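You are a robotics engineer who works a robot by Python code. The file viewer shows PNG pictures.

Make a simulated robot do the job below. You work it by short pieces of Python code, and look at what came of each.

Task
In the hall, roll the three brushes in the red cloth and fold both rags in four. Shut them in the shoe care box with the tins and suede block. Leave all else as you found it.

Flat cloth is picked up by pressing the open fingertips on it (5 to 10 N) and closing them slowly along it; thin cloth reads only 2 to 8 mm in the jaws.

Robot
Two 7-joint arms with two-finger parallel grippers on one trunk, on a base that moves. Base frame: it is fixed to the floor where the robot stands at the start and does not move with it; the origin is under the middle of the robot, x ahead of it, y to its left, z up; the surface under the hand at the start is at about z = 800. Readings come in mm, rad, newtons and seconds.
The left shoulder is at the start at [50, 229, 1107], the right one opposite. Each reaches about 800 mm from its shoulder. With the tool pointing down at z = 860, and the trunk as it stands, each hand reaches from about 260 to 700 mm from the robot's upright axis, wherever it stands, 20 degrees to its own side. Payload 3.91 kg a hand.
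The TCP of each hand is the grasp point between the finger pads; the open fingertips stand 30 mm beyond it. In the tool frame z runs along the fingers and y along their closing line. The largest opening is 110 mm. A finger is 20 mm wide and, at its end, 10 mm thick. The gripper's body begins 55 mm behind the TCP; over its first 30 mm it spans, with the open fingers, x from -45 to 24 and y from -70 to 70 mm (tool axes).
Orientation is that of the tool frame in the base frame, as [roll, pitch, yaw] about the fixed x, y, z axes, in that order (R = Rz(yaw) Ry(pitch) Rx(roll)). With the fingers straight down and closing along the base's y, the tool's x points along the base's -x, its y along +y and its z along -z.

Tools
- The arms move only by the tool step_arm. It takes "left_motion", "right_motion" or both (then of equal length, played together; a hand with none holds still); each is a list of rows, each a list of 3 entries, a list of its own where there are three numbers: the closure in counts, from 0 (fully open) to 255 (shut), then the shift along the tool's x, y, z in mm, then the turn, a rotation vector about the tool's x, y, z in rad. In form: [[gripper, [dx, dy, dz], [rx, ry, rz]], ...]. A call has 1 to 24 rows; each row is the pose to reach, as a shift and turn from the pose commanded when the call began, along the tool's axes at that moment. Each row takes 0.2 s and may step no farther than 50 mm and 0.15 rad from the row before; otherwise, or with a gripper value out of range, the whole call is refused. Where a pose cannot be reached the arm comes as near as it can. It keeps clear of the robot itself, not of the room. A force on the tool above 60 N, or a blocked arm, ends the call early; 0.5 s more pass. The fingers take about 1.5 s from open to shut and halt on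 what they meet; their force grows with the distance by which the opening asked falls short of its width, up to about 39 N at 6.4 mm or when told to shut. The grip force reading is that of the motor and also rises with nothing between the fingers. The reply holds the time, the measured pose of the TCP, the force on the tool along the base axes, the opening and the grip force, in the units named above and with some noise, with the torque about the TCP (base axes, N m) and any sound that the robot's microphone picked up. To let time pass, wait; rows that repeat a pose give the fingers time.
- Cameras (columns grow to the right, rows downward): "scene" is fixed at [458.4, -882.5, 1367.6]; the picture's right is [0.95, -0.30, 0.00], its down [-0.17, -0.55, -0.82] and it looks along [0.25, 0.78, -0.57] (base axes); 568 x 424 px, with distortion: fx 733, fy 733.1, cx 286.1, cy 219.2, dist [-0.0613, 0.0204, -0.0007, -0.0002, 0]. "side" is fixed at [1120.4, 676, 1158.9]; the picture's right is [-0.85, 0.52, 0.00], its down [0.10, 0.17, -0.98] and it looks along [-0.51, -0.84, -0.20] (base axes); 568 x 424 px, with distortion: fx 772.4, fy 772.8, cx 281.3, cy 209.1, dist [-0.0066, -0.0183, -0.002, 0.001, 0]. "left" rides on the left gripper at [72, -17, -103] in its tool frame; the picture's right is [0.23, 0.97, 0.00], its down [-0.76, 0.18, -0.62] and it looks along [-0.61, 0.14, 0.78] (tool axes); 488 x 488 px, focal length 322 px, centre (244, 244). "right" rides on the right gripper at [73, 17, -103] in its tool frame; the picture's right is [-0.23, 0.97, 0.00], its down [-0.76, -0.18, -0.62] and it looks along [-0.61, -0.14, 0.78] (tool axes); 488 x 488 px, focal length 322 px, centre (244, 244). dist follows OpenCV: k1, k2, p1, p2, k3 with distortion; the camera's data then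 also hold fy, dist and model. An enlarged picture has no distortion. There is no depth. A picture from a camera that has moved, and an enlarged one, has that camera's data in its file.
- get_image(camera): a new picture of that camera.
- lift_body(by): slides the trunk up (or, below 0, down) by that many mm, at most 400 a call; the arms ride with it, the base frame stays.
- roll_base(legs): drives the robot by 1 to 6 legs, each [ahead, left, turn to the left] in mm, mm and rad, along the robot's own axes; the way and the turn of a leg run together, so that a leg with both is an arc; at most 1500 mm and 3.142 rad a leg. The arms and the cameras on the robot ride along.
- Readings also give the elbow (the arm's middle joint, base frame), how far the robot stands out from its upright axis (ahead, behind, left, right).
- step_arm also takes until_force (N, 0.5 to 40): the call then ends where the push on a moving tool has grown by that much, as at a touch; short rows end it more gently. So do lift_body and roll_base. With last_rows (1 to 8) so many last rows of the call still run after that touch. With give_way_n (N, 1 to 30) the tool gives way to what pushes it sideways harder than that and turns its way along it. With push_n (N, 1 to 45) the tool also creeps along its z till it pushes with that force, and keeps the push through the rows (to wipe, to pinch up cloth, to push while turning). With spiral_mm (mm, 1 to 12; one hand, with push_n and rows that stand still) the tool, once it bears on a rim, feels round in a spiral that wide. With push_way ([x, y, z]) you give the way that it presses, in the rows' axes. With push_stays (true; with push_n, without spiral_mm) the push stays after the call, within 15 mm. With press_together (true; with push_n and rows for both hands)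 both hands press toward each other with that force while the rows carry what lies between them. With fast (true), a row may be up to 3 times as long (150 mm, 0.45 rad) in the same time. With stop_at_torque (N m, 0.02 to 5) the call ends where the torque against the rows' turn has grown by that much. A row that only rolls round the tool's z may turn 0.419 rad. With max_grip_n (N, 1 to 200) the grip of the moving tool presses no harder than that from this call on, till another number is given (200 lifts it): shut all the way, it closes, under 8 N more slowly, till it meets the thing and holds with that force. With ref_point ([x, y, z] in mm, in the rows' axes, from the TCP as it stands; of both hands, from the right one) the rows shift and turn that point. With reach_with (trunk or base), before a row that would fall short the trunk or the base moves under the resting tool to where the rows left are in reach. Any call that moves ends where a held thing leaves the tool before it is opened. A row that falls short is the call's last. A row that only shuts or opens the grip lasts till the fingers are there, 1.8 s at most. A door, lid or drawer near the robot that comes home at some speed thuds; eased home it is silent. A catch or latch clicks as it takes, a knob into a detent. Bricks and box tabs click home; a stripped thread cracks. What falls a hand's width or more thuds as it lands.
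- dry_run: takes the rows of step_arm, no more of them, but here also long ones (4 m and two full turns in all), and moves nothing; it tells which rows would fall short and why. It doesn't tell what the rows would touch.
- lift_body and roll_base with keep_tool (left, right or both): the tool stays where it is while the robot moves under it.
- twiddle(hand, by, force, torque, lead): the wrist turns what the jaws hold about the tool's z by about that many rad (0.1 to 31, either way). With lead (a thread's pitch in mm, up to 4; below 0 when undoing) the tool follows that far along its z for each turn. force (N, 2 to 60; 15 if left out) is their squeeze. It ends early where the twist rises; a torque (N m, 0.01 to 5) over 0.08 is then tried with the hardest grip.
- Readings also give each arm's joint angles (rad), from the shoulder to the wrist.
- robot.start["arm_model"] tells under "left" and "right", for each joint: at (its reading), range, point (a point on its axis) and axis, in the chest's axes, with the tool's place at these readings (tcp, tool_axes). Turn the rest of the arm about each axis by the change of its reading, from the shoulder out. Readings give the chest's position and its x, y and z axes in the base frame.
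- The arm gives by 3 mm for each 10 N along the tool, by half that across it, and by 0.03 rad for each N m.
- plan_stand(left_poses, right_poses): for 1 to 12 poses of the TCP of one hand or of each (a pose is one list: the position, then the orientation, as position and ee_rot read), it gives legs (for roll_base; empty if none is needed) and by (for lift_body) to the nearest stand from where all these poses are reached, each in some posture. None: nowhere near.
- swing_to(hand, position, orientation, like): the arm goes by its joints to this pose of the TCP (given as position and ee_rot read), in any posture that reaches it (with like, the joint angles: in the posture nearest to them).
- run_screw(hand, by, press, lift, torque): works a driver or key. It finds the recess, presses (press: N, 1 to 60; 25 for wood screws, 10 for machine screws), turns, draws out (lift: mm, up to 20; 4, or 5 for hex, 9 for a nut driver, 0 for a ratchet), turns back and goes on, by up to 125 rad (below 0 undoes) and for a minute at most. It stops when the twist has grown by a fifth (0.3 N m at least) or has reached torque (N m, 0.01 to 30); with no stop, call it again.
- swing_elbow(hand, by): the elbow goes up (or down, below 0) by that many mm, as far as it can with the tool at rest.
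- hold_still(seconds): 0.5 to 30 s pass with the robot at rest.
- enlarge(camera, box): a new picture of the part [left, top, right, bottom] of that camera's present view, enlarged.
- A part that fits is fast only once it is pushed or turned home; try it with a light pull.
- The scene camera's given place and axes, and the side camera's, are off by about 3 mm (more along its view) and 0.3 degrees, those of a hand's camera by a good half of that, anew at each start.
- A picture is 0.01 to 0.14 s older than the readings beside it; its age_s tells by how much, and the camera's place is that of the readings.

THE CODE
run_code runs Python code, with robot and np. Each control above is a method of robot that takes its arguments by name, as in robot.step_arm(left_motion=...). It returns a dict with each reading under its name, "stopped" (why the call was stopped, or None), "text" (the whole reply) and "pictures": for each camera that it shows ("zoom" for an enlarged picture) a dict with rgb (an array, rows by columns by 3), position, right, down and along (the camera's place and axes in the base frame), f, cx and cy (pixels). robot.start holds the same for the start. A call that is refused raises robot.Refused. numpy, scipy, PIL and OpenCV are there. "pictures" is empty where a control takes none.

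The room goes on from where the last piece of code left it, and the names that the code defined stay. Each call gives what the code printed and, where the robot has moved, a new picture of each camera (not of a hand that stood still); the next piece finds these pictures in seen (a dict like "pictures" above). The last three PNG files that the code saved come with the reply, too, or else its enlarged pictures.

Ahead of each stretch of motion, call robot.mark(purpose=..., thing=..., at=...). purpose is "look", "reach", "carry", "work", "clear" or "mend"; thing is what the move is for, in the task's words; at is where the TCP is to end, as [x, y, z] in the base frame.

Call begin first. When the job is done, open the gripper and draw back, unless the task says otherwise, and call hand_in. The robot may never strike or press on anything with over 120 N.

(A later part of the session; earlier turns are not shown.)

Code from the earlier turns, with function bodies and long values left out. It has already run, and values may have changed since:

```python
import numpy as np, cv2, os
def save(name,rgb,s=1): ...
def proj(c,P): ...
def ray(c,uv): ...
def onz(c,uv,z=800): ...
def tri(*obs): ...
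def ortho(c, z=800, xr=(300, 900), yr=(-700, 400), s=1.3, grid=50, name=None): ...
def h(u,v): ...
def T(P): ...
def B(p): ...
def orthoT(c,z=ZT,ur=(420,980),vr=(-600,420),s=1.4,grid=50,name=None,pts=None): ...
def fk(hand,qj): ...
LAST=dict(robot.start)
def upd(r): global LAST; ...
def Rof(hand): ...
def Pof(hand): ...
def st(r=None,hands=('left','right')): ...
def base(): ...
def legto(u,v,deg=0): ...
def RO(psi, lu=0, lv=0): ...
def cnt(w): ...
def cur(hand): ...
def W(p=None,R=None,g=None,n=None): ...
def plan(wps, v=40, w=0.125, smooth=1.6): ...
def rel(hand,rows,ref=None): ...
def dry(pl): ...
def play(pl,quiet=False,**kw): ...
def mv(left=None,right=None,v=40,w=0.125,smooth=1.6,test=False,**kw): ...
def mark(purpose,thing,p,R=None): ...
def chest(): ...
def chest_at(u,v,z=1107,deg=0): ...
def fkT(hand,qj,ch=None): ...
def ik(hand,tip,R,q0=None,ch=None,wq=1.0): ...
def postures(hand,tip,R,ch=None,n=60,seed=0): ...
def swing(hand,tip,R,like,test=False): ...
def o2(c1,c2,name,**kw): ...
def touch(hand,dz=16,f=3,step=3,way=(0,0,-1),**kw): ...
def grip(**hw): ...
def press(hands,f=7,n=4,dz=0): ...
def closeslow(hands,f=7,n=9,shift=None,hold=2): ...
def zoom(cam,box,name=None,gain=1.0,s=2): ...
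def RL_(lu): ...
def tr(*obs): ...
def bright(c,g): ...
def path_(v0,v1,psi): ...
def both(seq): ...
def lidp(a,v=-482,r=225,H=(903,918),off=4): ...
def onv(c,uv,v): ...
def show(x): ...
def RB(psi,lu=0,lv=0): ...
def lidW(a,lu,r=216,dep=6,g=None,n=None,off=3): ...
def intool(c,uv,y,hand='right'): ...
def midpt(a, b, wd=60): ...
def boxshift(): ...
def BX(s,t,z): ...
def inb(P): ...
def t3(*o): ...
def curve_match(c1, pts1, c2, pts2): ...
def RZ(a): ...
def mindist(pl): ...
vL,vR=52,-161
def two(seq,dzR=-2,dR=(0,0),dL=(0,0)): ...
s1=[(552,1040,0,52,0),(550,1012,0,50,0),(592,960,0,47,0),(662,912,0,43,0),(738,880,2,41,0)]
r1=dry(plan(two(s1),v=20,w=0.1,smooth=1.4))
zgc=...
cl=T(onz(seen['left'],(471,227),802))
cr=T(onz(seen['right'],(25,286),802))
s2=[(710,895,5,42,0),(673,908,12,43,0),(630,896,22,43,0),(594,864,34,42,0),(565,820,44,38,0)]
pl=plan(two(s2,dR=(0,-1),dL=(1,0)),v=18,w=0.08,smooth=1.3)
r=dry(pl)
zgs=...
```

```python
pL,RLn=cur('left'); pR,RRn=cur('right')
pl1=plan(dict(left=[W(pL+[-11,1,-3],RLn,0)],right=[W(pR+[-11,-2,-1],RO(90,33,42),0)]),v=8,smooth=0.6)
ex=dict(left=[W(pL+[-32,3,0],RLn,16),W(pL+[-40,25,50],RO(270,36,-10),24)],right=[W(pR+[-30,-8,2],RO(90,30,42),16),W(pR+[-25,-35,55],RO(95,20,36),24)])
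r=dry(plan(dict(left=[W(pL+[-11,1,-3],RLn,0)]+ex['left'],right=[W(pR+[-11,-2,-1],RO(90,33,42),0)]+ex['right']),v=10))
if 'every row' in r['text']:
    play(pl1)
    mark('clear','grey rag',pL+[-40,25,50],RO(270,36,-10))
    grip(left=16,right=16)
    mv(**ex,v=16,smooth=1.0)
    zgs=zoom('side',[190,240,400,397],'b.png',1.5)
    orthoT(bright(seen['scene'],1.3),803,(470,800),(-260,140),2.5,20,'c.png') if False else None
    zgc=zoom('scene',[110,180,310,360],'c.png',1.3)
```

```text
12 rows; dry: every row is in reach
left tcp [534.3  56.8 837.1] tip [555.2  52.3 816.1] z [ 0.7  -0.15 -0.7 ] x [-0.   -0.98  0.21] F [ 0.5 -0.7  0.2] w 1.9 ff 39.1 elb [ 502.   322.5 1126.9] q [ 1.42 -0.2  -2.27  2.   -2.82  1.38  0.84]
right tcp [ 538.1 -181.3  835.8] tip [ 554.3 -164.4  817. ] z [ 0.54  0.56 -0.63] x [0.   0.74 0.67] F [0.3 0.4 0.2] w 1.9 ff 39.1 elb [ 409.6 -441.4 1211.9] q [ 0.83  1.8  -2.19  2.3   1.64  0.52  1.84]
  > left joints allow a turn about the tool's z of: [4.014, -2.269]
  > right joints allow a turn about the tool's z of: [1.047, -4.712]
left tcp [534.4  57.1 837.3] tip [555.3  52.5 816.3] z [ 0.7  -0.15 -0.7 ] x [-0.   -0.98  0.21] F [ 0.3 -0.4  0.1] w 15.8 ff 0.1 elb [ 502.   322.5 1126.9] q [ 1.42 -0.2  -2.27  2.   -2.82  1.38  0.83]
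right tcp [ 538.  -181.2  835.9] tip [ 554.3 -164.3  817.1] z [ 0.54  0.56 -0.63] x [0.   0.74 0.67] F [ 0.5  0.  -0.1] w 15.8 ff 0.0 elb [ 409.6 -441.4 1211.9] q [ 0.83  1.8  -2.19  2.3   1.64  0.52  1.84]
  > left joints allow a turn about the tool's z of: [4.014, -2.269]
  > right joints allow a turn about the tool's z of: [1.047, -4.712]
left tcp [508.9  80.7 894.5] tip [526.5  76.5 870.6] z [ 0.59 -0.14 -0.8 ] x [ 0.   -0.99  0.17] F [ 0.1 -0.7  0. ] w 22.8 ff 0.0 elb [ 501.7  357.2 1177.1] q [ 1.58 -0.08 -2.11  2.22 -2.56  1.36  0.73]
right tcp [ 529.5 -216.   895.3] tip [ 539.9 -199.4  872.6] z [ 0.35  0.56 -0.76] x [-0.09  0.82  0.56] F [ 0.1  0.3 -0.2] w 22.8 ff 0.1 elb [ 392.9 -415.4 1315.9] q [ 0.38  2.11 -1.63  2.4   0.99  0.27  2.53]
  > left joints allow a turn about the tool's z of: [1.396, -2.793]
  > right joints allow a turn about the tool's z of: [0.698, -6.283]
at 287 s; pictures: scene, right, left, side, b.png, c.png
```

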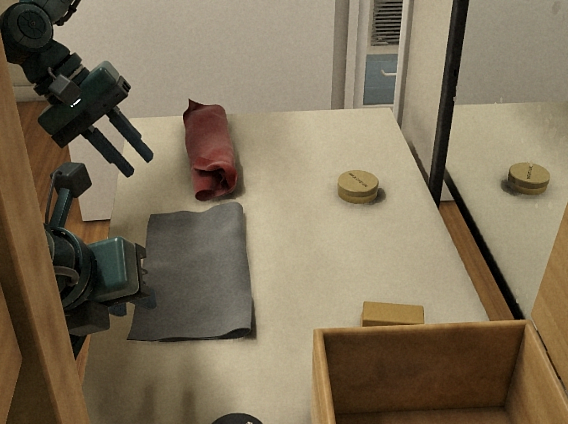

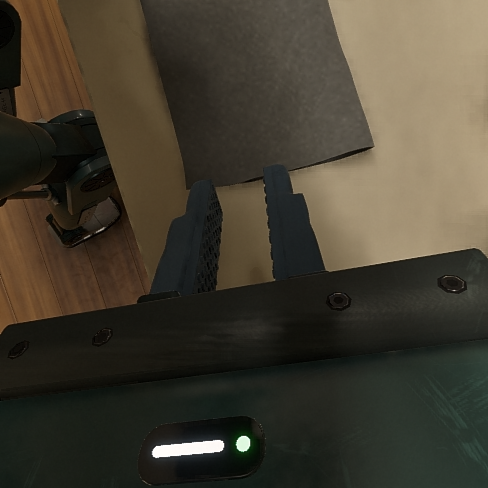

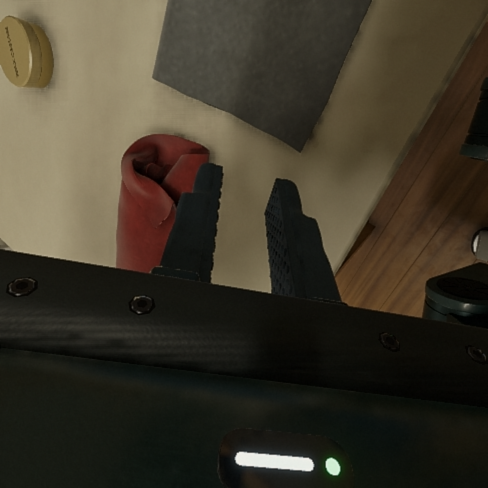

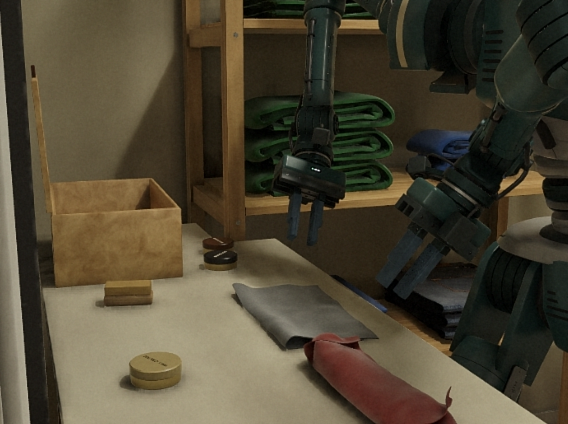

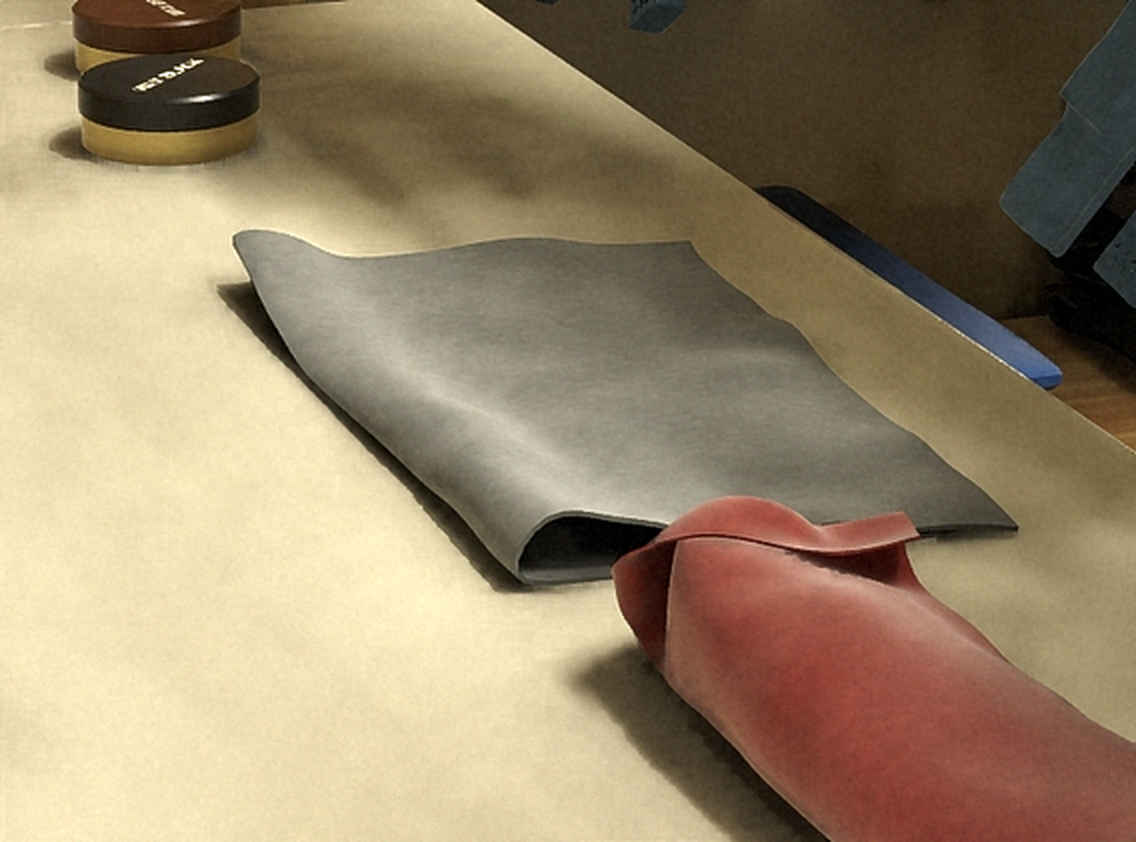

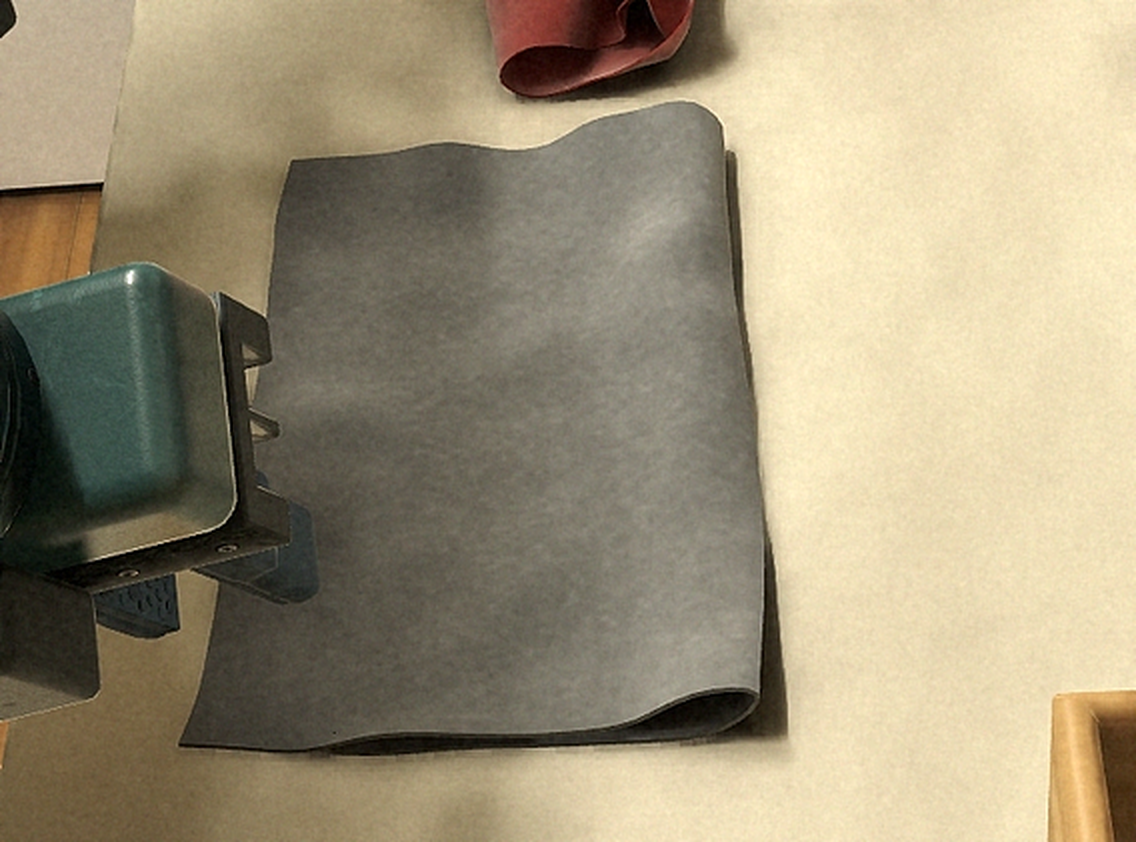

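```python
o2(bright(seen['left'],1.8),bright(seen['right'],1.8),'a.png',a=dict(z=803,ur=(480,700),vr=(-200,90),s=2.6,grid=20),b=dict(z=803,ur=(480,700),vr=(-200,90),s=2.6,grid=20))
print([T(onz(zgc,h(*p),802)) for p in ((291,160),(275,260),(255,400),(215,615),(180,745),(333,752))])
print(T(onz(seen['left'],(301,152),802)),T(onz(seen['right'],(187,190),802)))
```

```text
[array([529.3,  64.5, 802. ]), array([527.4,  15.3, 802. ]), array([525.6, -47.3, 802. ]), array([ 521. , -131.2,  802. ]), array([ 516. , -175.8,  802. ]), array([ 551.7, -181.6,  802. ])]
[531.9  62.6 802. ] [ 519.7 -179.2  802. ]
at 287 s; pictures: a.png
```

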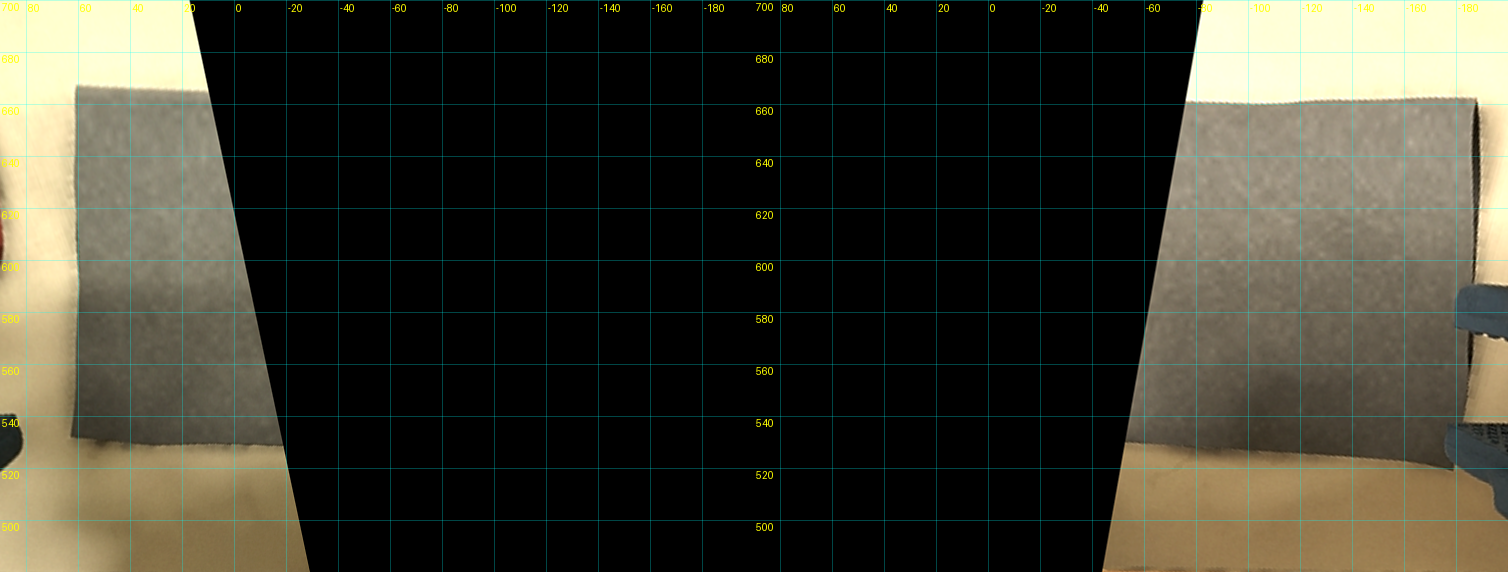

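```python
pl=plan(dict(left=[W((533,45,850),RO(215,10,-4),30),W((536,30,822),RO(181,0),30),W((536,30,806),RO(181,0),30)],right=[W((536,-165,855),RO(145,4,12),30),W((533,-147,822),RO(178,-4),30),W((533,-147,806),RO(178,-4),30)]),v=22,w=0.13,smooth=1.4)
mindist(pl); r=dry(pl)
```

```text
0 gap 170 sep 273 l [527.  75. 870.] 0.0 [ 1.6 -0.1 -2.1  2.2 -2.5  1.3  0.7] [ 502.  357. 1181.] r [ 540. -198.  872.] 0.0 [ 0.4  2.1 -1.6  2.4  1.   0.2  2.5] [ 396. -415. 1317.]
2 gap 153 sep 259 l [528.  68. 865.] 0.0 [ 1.7 -0.1 -2.1  2.2 -2.4  1.2  0.4] [ 502.  353. 1204.] r [ 539. -190.  868.] 0.0 [ 0.3  2.1 -1.4  2.4  0.9  0.1  2.5] [ 414. -409. 1322.]
4 gap 135 sep 244 l [530.  61. 861.] 0.0 [ 1.7 -0.1 -2.1  2.1 -2.2  1.   0.1] [ 502.  343. 1224.] r [ 538. -183.  864.] 0.0 [ 0.1  2.1 -1.2  2.5  0.8 -0.   2.4] [ 437. -400. 1326.]
6 gap 117 sep 229 l [531.  54. 856.] 0.0 [ 1.8 -0.2 -2.1  2.  -2.   0.9 -0.2] [ 502.  329. 1235.] r [ 537. -175.  860.] 2.4 [-0.1  2.1 -1.   2.5  0.8 -0.2  2.4] [ 465. -389. 1327.]
8 gap 101 sep 214 l [533.  47. 851.] 0.0 [ 1.8 -0.2 -2.1  1.9 -1.8  0.9 -0.6] [ 504.  315. 1234.] r [ 536. -167.  856.] 10.9 [-0.3  2.2 -0.7  2.5  0.8 -0.3  2.3] [ 506. -365. 1329.]
10 gap 77 sep 200 l [534.  41. 842.] 0.0 [ 1.7 -0.2 -2.1  1.8 -1.7  1.  -1. ] [ 506.  307. 1222.] r [ 535. -160.  845.] 6.8 [-0.6  2.2 -0.4  2.5  0.8 -0.3  2.3] [ 548. -330. 1328.]
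12 gap 46 sep 187 l [535.  35. 830.] 0.0 [ 1.7 -0.3 -2.1  1.7 -1.6  1.  -1.3] [ 508.  298. 1206.] r [ 534. -152.  832.] 0.0 [-0.8  2.4 -0.2  2.5  0.8 -0.4  2.2] [ 585. -287. 1324.]
14 gap 24 sep 177 l [536.  30. 813.] 0.0 [ 1.6 -0.3 -2.1  1.6 -1.5  1.  -1.6] [ 508.  287. 1188.] r [ 533. -147.  813.] 0.0 [-1.   2.5 -0.1  2.4  0.8 -0.4  2.2] [ 614. -247. 1309.]
16 rows; dry: right hand would fall short: row 9, 10 (row 9: joint 4 at its end (1 is at the shoulder); short by 7.0 mm and 0.122 rad; another posture of the arm reaches the last pose; with reach_with the robot looks for a place from which the rows are in reach)
at 287 s; pictures: scene, side
```

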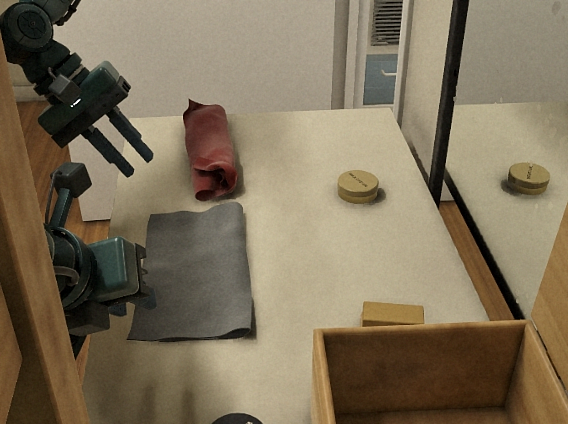

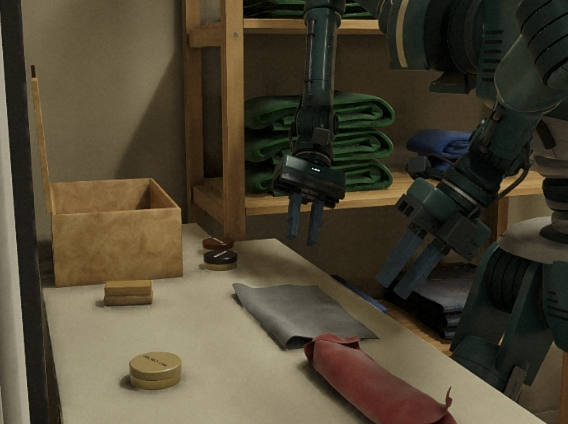

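```python
like=[1.3,1.6,-2.0,2.3,1.2,-1.0,1.2]
swing('right',(540,-160,862),RO(178,-8),like,test=True)
q,_,_=ik('right',np.array([540,-160,862.]),RO(178,-8),like,wq=0.3)
for tip,R in [((533,-153,803),RO(178,-8)),((545,-141,840),RO(178,-12)),((640,-141,898),RO(178,-18)),((562,-141,806),RO(178,-5))]:
    q,e_,el=ik('right',np.array(tip,float),R,q); print(tip,q.round(2),round(e_,1),el.round())
q=np.array(LAST['left_joint angles'])
for tip,R in [((533,45,850),RO(215,10,-4)),((536,36,803),RO(181,0)),((545,24,840),RO(181,-8)),((640,24,898),RO(181,-15)),((562,24,806),RO(181,-5))]:
    q,e_,el=ik('left',np.array(tip,float),R,q); print(tip,q.round(2),round(e_,1),el.round())
```

```text
goal [ 1.41  1.59 -1.89  2.45  1.33 -1.32  1.26] 0.0
[ 540. -199.  873.] [ 0.35  0.55 -0.76] elb [ 394. -416. 1316.] wr [ 464. -321. 1039.]
[ 542. -187.  849.] [ 0.28  0.5  -0.82] elb [ 389. -429. 1284.] wr [ 480. -297. 1029.]
[ 542. -172.  834.] [ 0.19  0.45 -0.87] elb [ 392. -438. 1252.] wr [ 500. -271. 1026.]
[ 540. -159.  828.] [ 0.09  0.38 -0.92] elb [ 403. -441. 1223.] wr [ 520. -243. 1030.]
[ 538. -150.  830.] [-0.01  0.29 -0.96] elb [ 420. -440. 1200.] wr [ 540. -215. 1040.]
[ 537. -150.  841.] [-0.09  0.17 -0.98] elb [ 442. -435. 1183.] wr [ 557. -187. 1057.]
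[ 540. -160.  862.] [-0.14 -0.   -0.99] elb [ 467. -426. 1176.] wr [ 571. -160. 1080.]
(533, -153, 803) [ 1.27  1.47 -1.99  2.37  1.15 -1.15  1.36] 0.0 [ 498. -411. 1161.]
(545, -141, 840) [ 1.37  1.45 -1.91  2.35  1.37 -1.28  1.29] 0.0 [ 505. -407. 1166.]
(640, -141, 898) [ 1.52  1.32 -1.77  2.    1.72 -1.52  1.04] 0.0 [ 542. -383. 1175.]
(562, -141, 806) [ 1.28  1.41 -1.94  2.33  1.15 -1.16  1.38] 0.0 [ 513. -402. 1158.]
(533, 45, 850) [ 1.57 -0.14 -1.96  1.86 -1.88  1.15 -0.77] 0.0 [ 505.  339. 1177.]
(536, 36, 803) [ 1.46 -0.23 -2.    1.59 -1.7   1.17 -1.59] 0.0 [ 505.  310. 1142.]
(545, 24, 840) [ 1.46 -0.25 -1.88  1.46 -1.5   1.3  -1.77] 0.0 [ 506.  303. 1146.]
(640, 24, 898) [ 1.38 -0.38 -1.57  0.9  -1.54  1.66 -2.17] 5.1 [ 502.  260. 1131.]
(562, 24, 806) [ 1.22 -0.22 -1.76  1.38 -1.8   1.43 -1.82] 0.0 [ 490.  305. 1079.]
at 287 s; pictures: none, as the robot has not moved
```

```python
mark('mend','grey rag',(533,-153,803),RO(178,-8))
swing('right',(538,-160,866),RO(178,-8),like)
pl=plan(dict(left=[W((533,52,850),RO(220,12,-4),27),W((536,36,822),RO(181,0),27),W((536,36,806),RO(181,0),27)],right=[W((536,-157,850),RO(178,-8),27),W((533,-153,822),RO(178,-6),27),W((533,-153,807),RO(178,-6),27)]),v=22,w=0.14,smooth=1.3)
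r=dry(pl)
if 'every row' in r['text']:
    play(pl)
    zl=zoom('left',[94,20,394,320],'a.png',1.6)
    zh=zoom('right',[94,20,394,320],'c.png',1.6)
    robot.dry_run(left_motion=rel('left',[(np.array([536,24,803.]),RO(181,0),0)]),right_motion=rel('right',[(np.array([533,-141,803.]),RO(178,-6),0)]))['text']
```

```text
goal [ 1.41  1.6  -1.88  2.47  1.34 -1.33  1.26] 0.0
right tcp [ 542.2 -159.8  895.8] tip [ 538.  -159.9  866.1] z [-0.14 -0.   -0.99] x [-0.99  0.03  0.14] F [ 0.4 -0.   0. ] w 22.8 ff 0.1 elb [ 466.9 -426.1 1177.9] q [ 1.19  1.59 -1.66  2.47  1.33 -1.32  1.27]
15 rows; dry: every row is in reach
left tcp [535.9  36.  835.9] tip [535.7  35.8 805.9] z [-0.01 -0.01 -1.  ] x [-1.   -0.02  0.01] F [-0.2 -0.   0.2] w 25.9 ff 0.1 elb [ 506.7  304.9 1160. ] q [ 1.51 -0.25 -2.05  1.59 -1.64  1.11 -1.59]
right tcp [ 536.  -153.7  837.2] tip [ 532.7 -153.7  807.4] z [-0.11  0.   -0.99] x [-0.99  0.03  0.11] F [0.3 0.2 0. ] w 25.9 ff 0.0 elb [ 490.9 -414.  1161.1] q [ 1.06  1.48 -1.77  2.39  1.1  -1.16  1.37]
  > left joints allow a turn about the tool's z of: [1.396, -5.061]
  > right joints allow a turn about the tool's z of: [1.571, -4.363]
at 294 s; pictures: scene, right, left, side, a.png, c.png
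```

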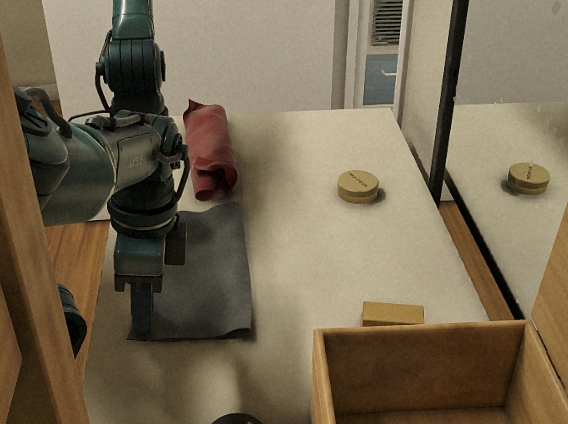

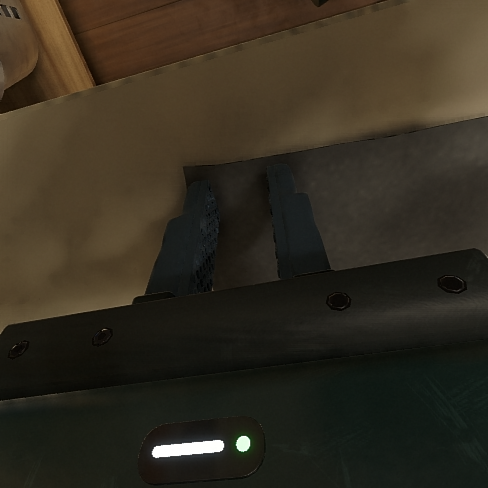

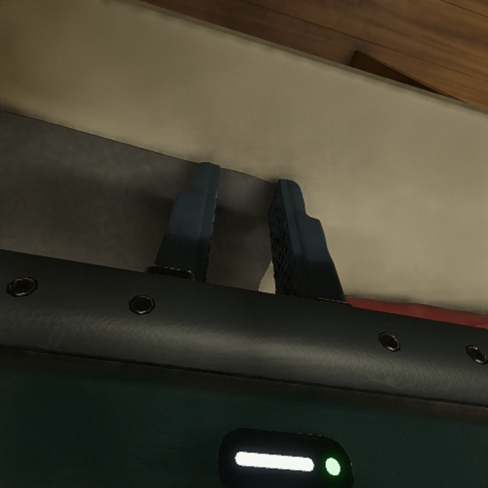

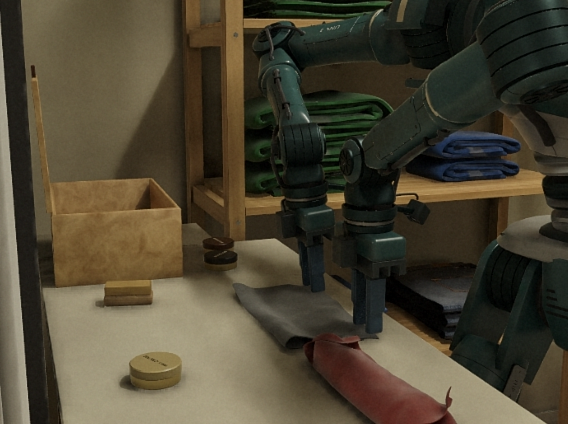

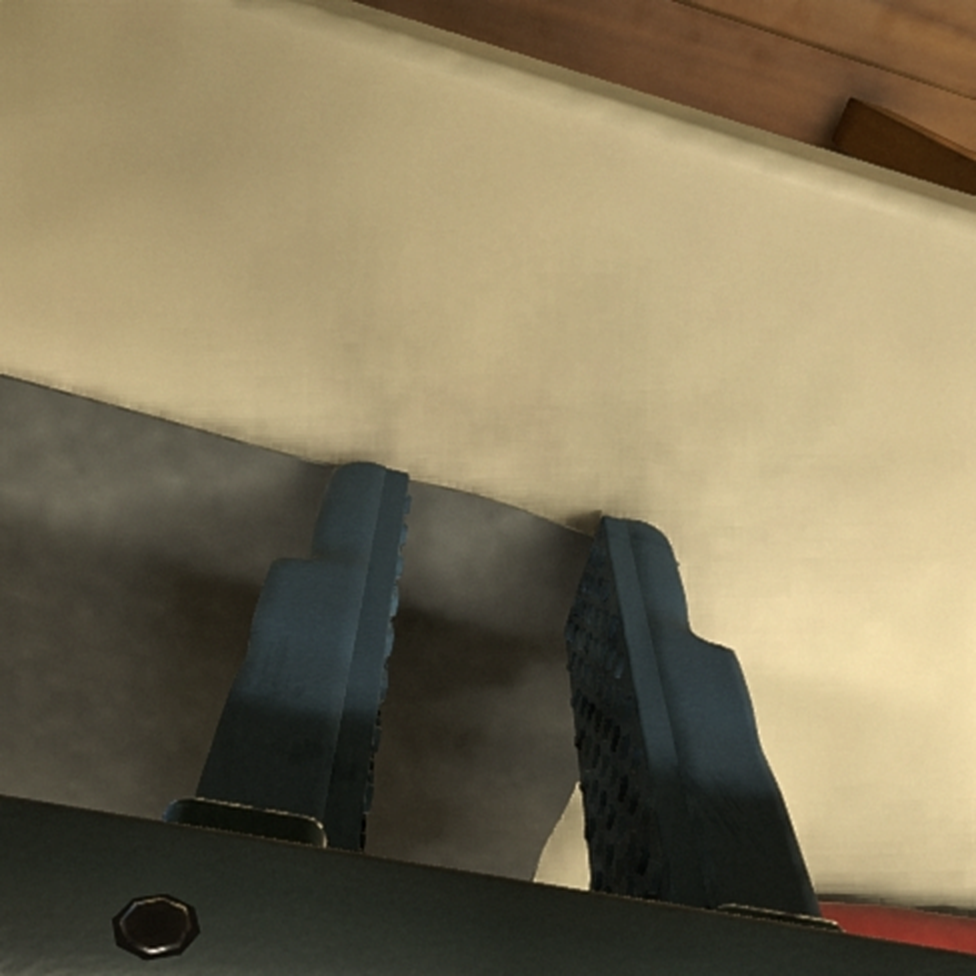

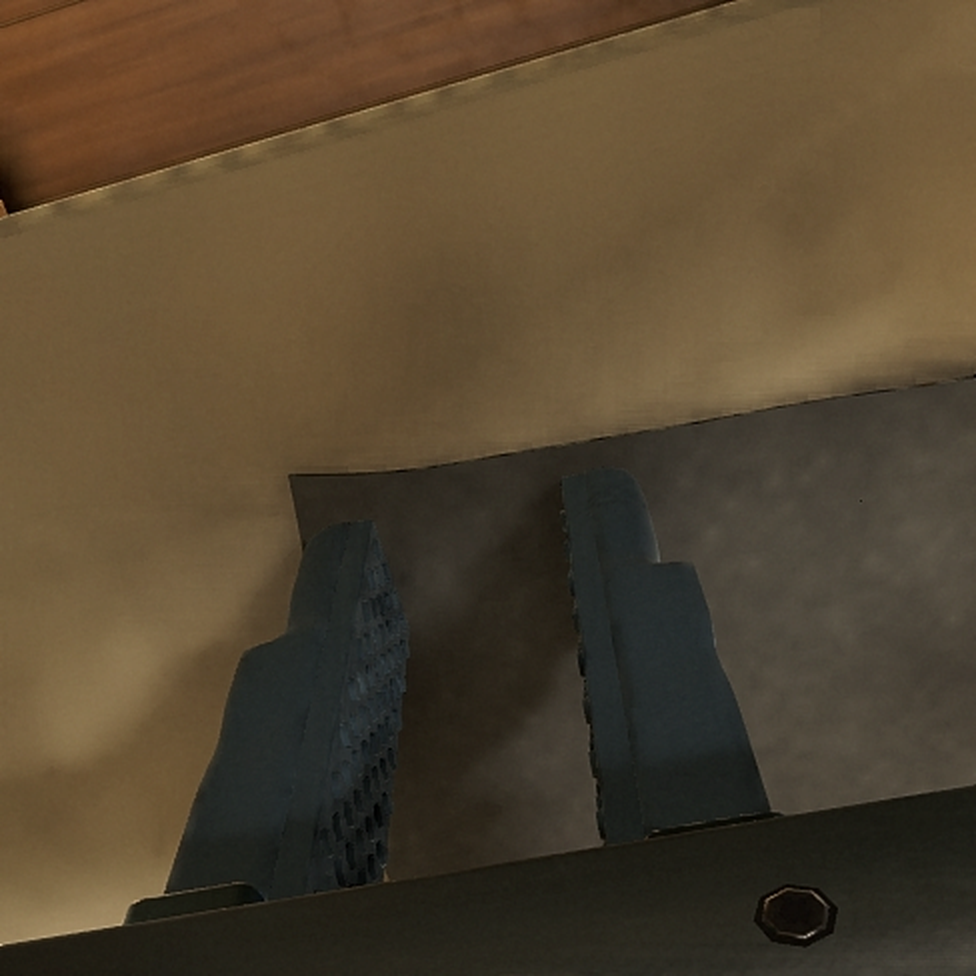

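```python
press(['left','right'],6.5,4)
closeslow(['left','right'],6.5,8,shift=dict(left=(0,-11,0),right=(0,11,0)))
if LAST['left_finger_force']>35 and LAST['right_finger_force']>35 and min(LAST['left_grip_width'],LAST['right_grip_width'])>0.5:
    vl2,vr2=cur('left')[0][1],cur('right')[0][1]
    def two2(seq): return dict(left=[W((u_,vl2,z_),RO(181,lu*0.6),g) for u_,z_,lu,g in seq],right=[W((u_+du,vr2,z_),RO(178,lu-4),g) for (u_,z_,lu,g),du in zip(seq,[0]*len(seq))])
    pl=plan(two2([(546,838,-6,0),(590,878,-12,0),(636,898,-14,0)]),v=18,smooth=1.0)
    r=dry(pl)
    if 'every row' in r['text']: play(pl)
zgs=zoom('side',[190,220,420,392],'b.png',1.5)
zgc=zoom('scene',[110,180,310,360],'c.png',1.3)
```

```text
left tcp [536.1  36.2 831.4] tip [536.   36.1 801.4] z [-0. -0. -1.] x [-1.   -0.02  0.  ] F [0.2 0.5 7.7] w 25.9 ff 0.0 elb [ 506.6  304.  1157.2] q [ 1.5  -0.25 -2.06  1.58 -1.65  1.1  -1.59]
right tcp [ 536.  -153.4  833.7] tip [ 532.8 -153.4  803.9] z [-0.11  0.   -0.99] x [-0.99  0.03  0.11] F [-0.2 -2.   8.7] w 25.7 ff 0.0 elb [ 492.5 -412.6 1160. ] q [ 1.05  1.48 -1.78  2.38  1.08 -1.15  1.37]
  > left joints allow a turn about the tool's z of: [1.396, -5.061]
  > right joints allow a turn about the tool's z of: [1.571, -4.363]
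left tcp [536.   25.5 831.4] tip [536.   25.4 801.4] z [ 0. -0. -1.] x [-1.   -0.02  0.  ] F [-0.4  2.   7.6] w 0.0 ff 20.1 elb [ 507.   293.7 1154.8] q [ 1.49 -0.28 -2.05  1.55 -1.65  1.11 -1.59]
right tcp [ 535.9 -142.4  833.5] tip [ 533.  -142.3  803.6] z [-0.1  0.  -1. ] x [-0.99  0.04  0.1 ] F [-0.4 -1.4  7.6] w 0.0 ff 30.3 elb [ 500.6 -407.7 1153.9] q [ 1.04  1.44 -1.77  2.39  1.07 -1.17  1.42]
  > left joints allow a turn about the tool's z of: [1.396, -5.061]
  > right joints allow a turn about the tool's z of: [1.571, -4.363]
at 297 s; pictures: scene, right, left, side, b.png, c.png
```

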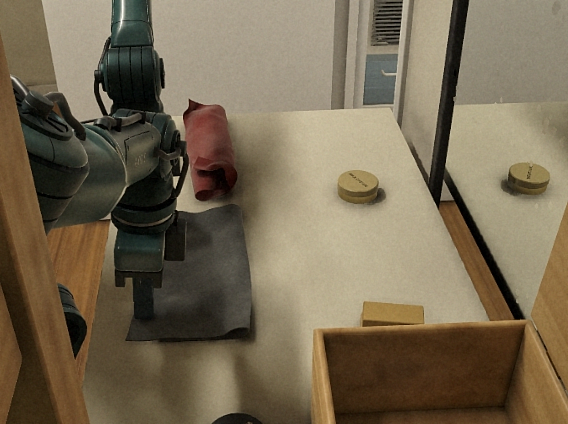

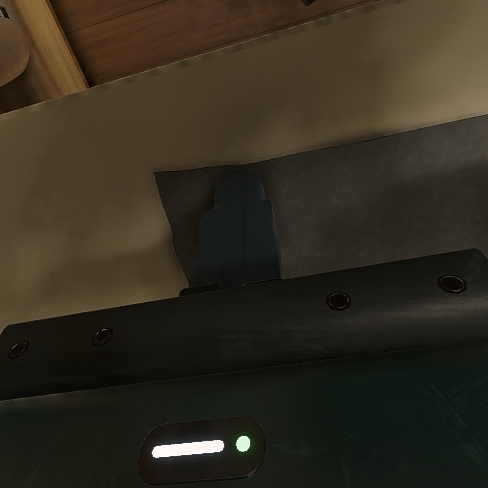

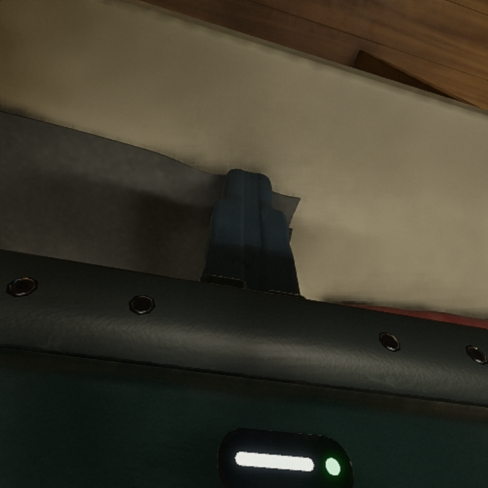

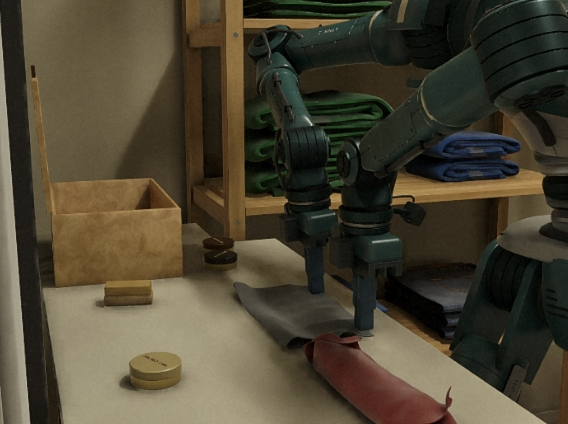

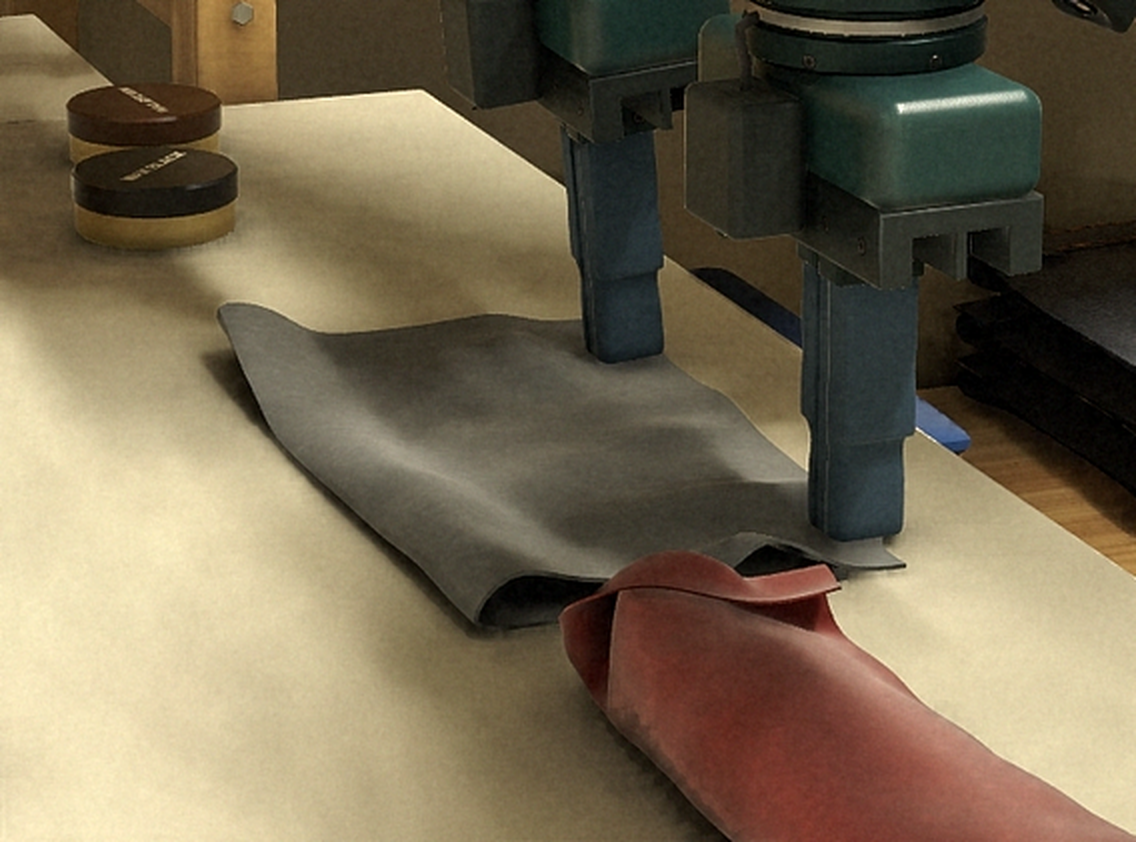

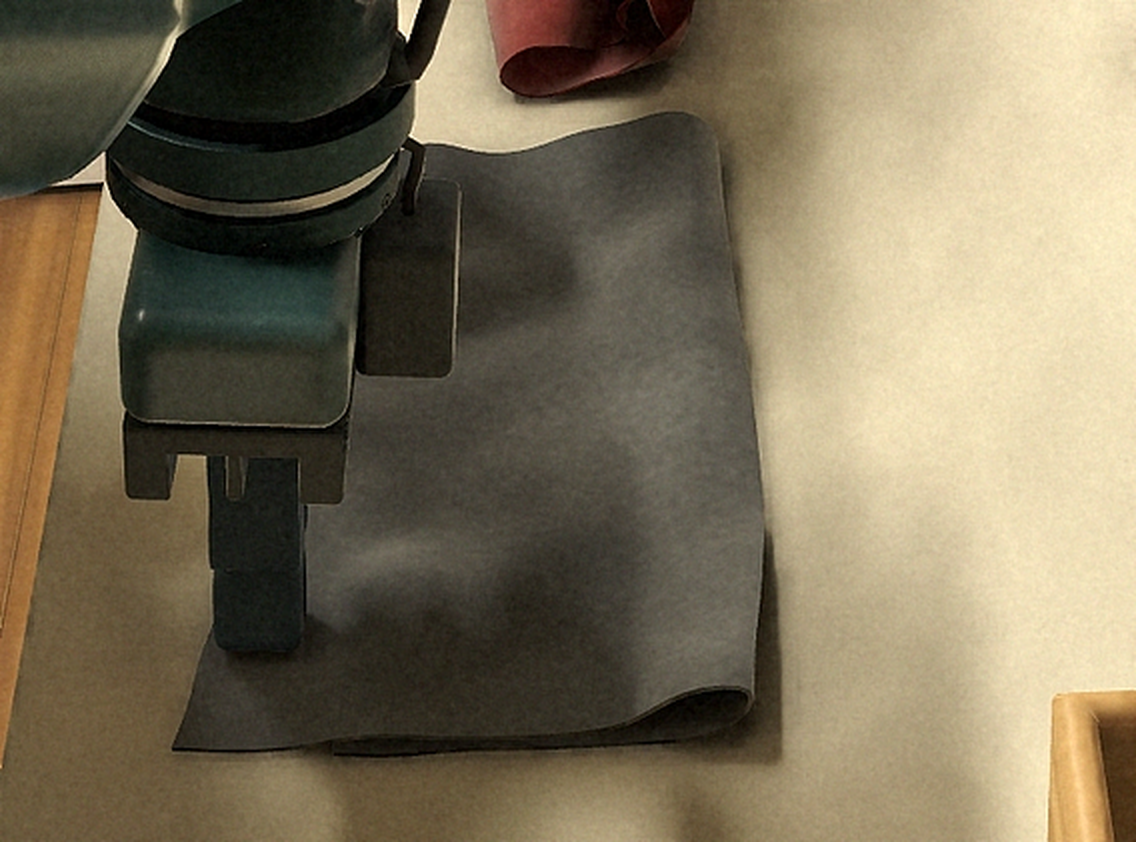

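```python
for vl_,vr_,ll,lr in ((12,-130,0,-6),(12,-130,8,-10),(8,-126,8,-10)):
    r=robot.dry_run(left_motion=rel('left',[(np.array([537,vl_,803.]),RO(181,ll),0)]),right_motion=rel('right',[(np.array([533,vr_,803.]),RO(178,lr),0)])); print(vl_-vr_,r['text'])
o2(bright(seen['left'],2),bright(seen['right'],2),'a.png',a=dict(z=802,ur=(490,600),vr=(-40,90),s=5,grid=10),b=dict(z=802,ur=(490,600),vr=(-210,-80),s=5,grid=10))
```

```text
142 every row is in reach
142 every row is in reach
134 every row is in reach
at 297 s; pictures: scene, side, a.png
```

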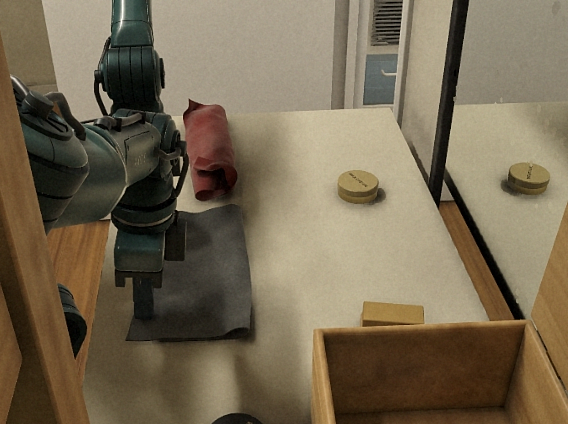

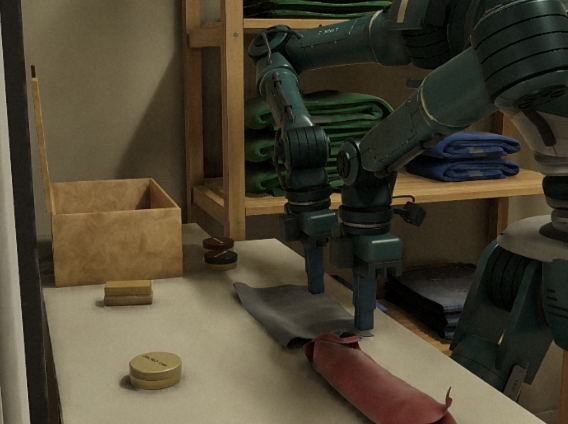

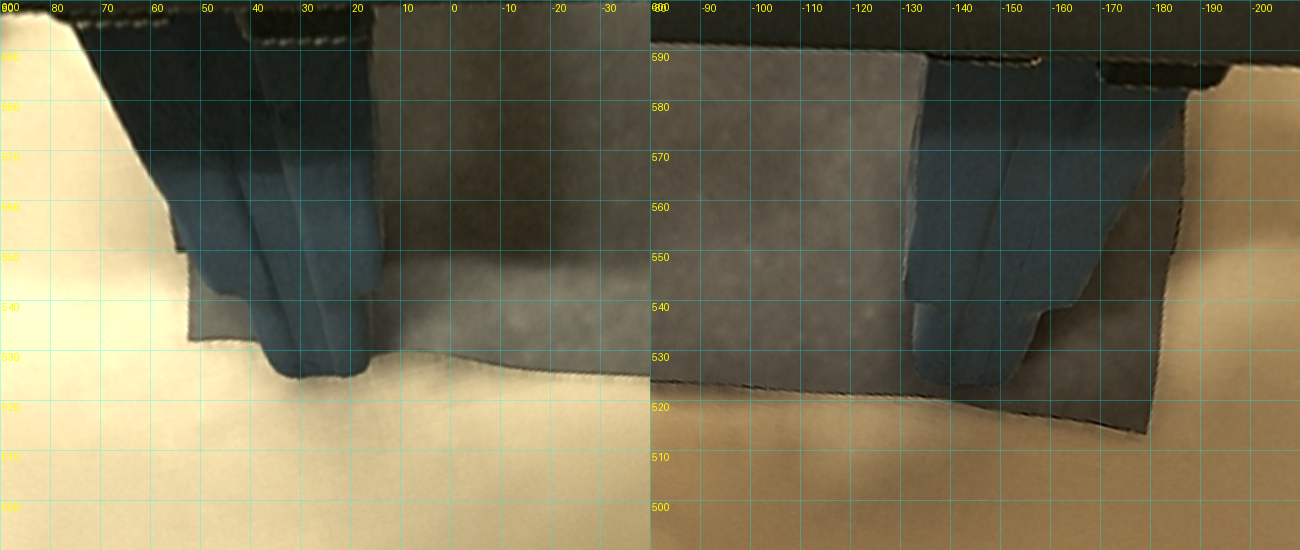

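```python
mark('mend','grey rag',(531,-149,803),RO(177))
pl=plan(dict(left=[W((536,25,811),RO(181),10),W((538.5,23,811),RO(181),43,n=3),W((538.5,23,806),RO(181),43)],right=[W((533,-143,812),RO(178,-5),10),W((532,-149,812),RO(177),43,n=3),W((532,-149,807),RO(177),43)]),v=8,smooth=0.4)
r=dry(pl)
if 'every row' in r['text']:
    play(pl)
    press(['left','right'],8,4)
    closeslow(['left','right'],8,12,shift=dict(left=(0,-17,0),right=(0,17,0)))
    zgs=zoom('side',[190,220,420,392],'b.png',1.5)
```

```text
6 rows; dry: every row is in reach
left tcp [538.1  22.6 833.4] tip [538.1  22.5 803.4] z [ 0. -0. -1.] x [-1.   -0.01  0.  ] F [ 0.  -0.1  0.2] w 42.2 ff 0.0 elb [ 505.5  294.6 1148. ] q [ 1.47 -0.28 -2.02  1.55 -1.67  1.15 -1.6 ]
right tcp [ 532.  -149.   835.2] tip [ 531.6 -149.2  805.2] z [-0.01 -0.   -1.  ] x [-1.    0.05  0.01] F [0.2 0.1 0. ] w 42.0 ff 0.1 elb [ 489.7 -414.2 1158. ] q [ 1.01  1.48 -1.78  2.45  0.92 -1.16  1.51]
  > left joints allow a turn about the tool's z of: [1.396, -5.061]
  > right joints allow a turn about the tool's z of: [1.396, -4.538]
left tcp [538.   22.5 831.5] tip [538.1  22.5 801.5] z [ 0.01 -0.   -1.  ] x [-1.   -0.01 -0.  ] F [-0.   0.6  8.1] w 42.2 ff 0.1 elb [ 506.   293.5 1146.9] q [ 1.46 -0.28 -2.02  1.54 -1.68  1.14 -1.6 ]
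right tcp [ 531.8 -148.6  833. ] tip [ 531.7 -148.5  803. ] z [-0.  0. -1.] x [-1.    0.05  0.  ] F [ 0.3 -1.2  8.9] w 41.8 ff 0.1 elb [ 489.7 -414.2 1158. ] q [ 1.    1.48 -1.79  2.45  0.9  -1.14  1.51]
  > left joints allow a turn about the tool's z of: [1.396, -5.061]
  > right joints allow a turn about the tool's z of: [1.396, -4.538]
left tcp [538.7   5.2 831.4] tip [538.7   5.2 801.4] z [-0.  0. -1.] x [-1.   -0.01  0.  ] F [0.1 2.2 8.9] w 2.9 ff 38.7 elb [ 505.4  278.1 1143. ] q [ 1.45 -0.33 -2.02  1.48 -1.66  1.16 -1.62]
right tcp [ 531.6 -132.   832.7] tip [ 531.4 -132.1  802.7] z [-0.01 -0.01 -1.  ] x [-1.    0.05  0.  ] F [ 0.3 -1.2  4.8] w 2.4 ff 27.6 elb [ 506.  -403.6 1146.1] q [ 1.    1.41 -1.77  2.45  0.9  -1.19  1.58]
  > left joints allow a turn about the tool's z of: [1.396, -4.712]
  > right joints allow a turn about the tool's z of: [1.396, -4.538]
at 303 s; pictures: scene, right, left, side, b.png
```

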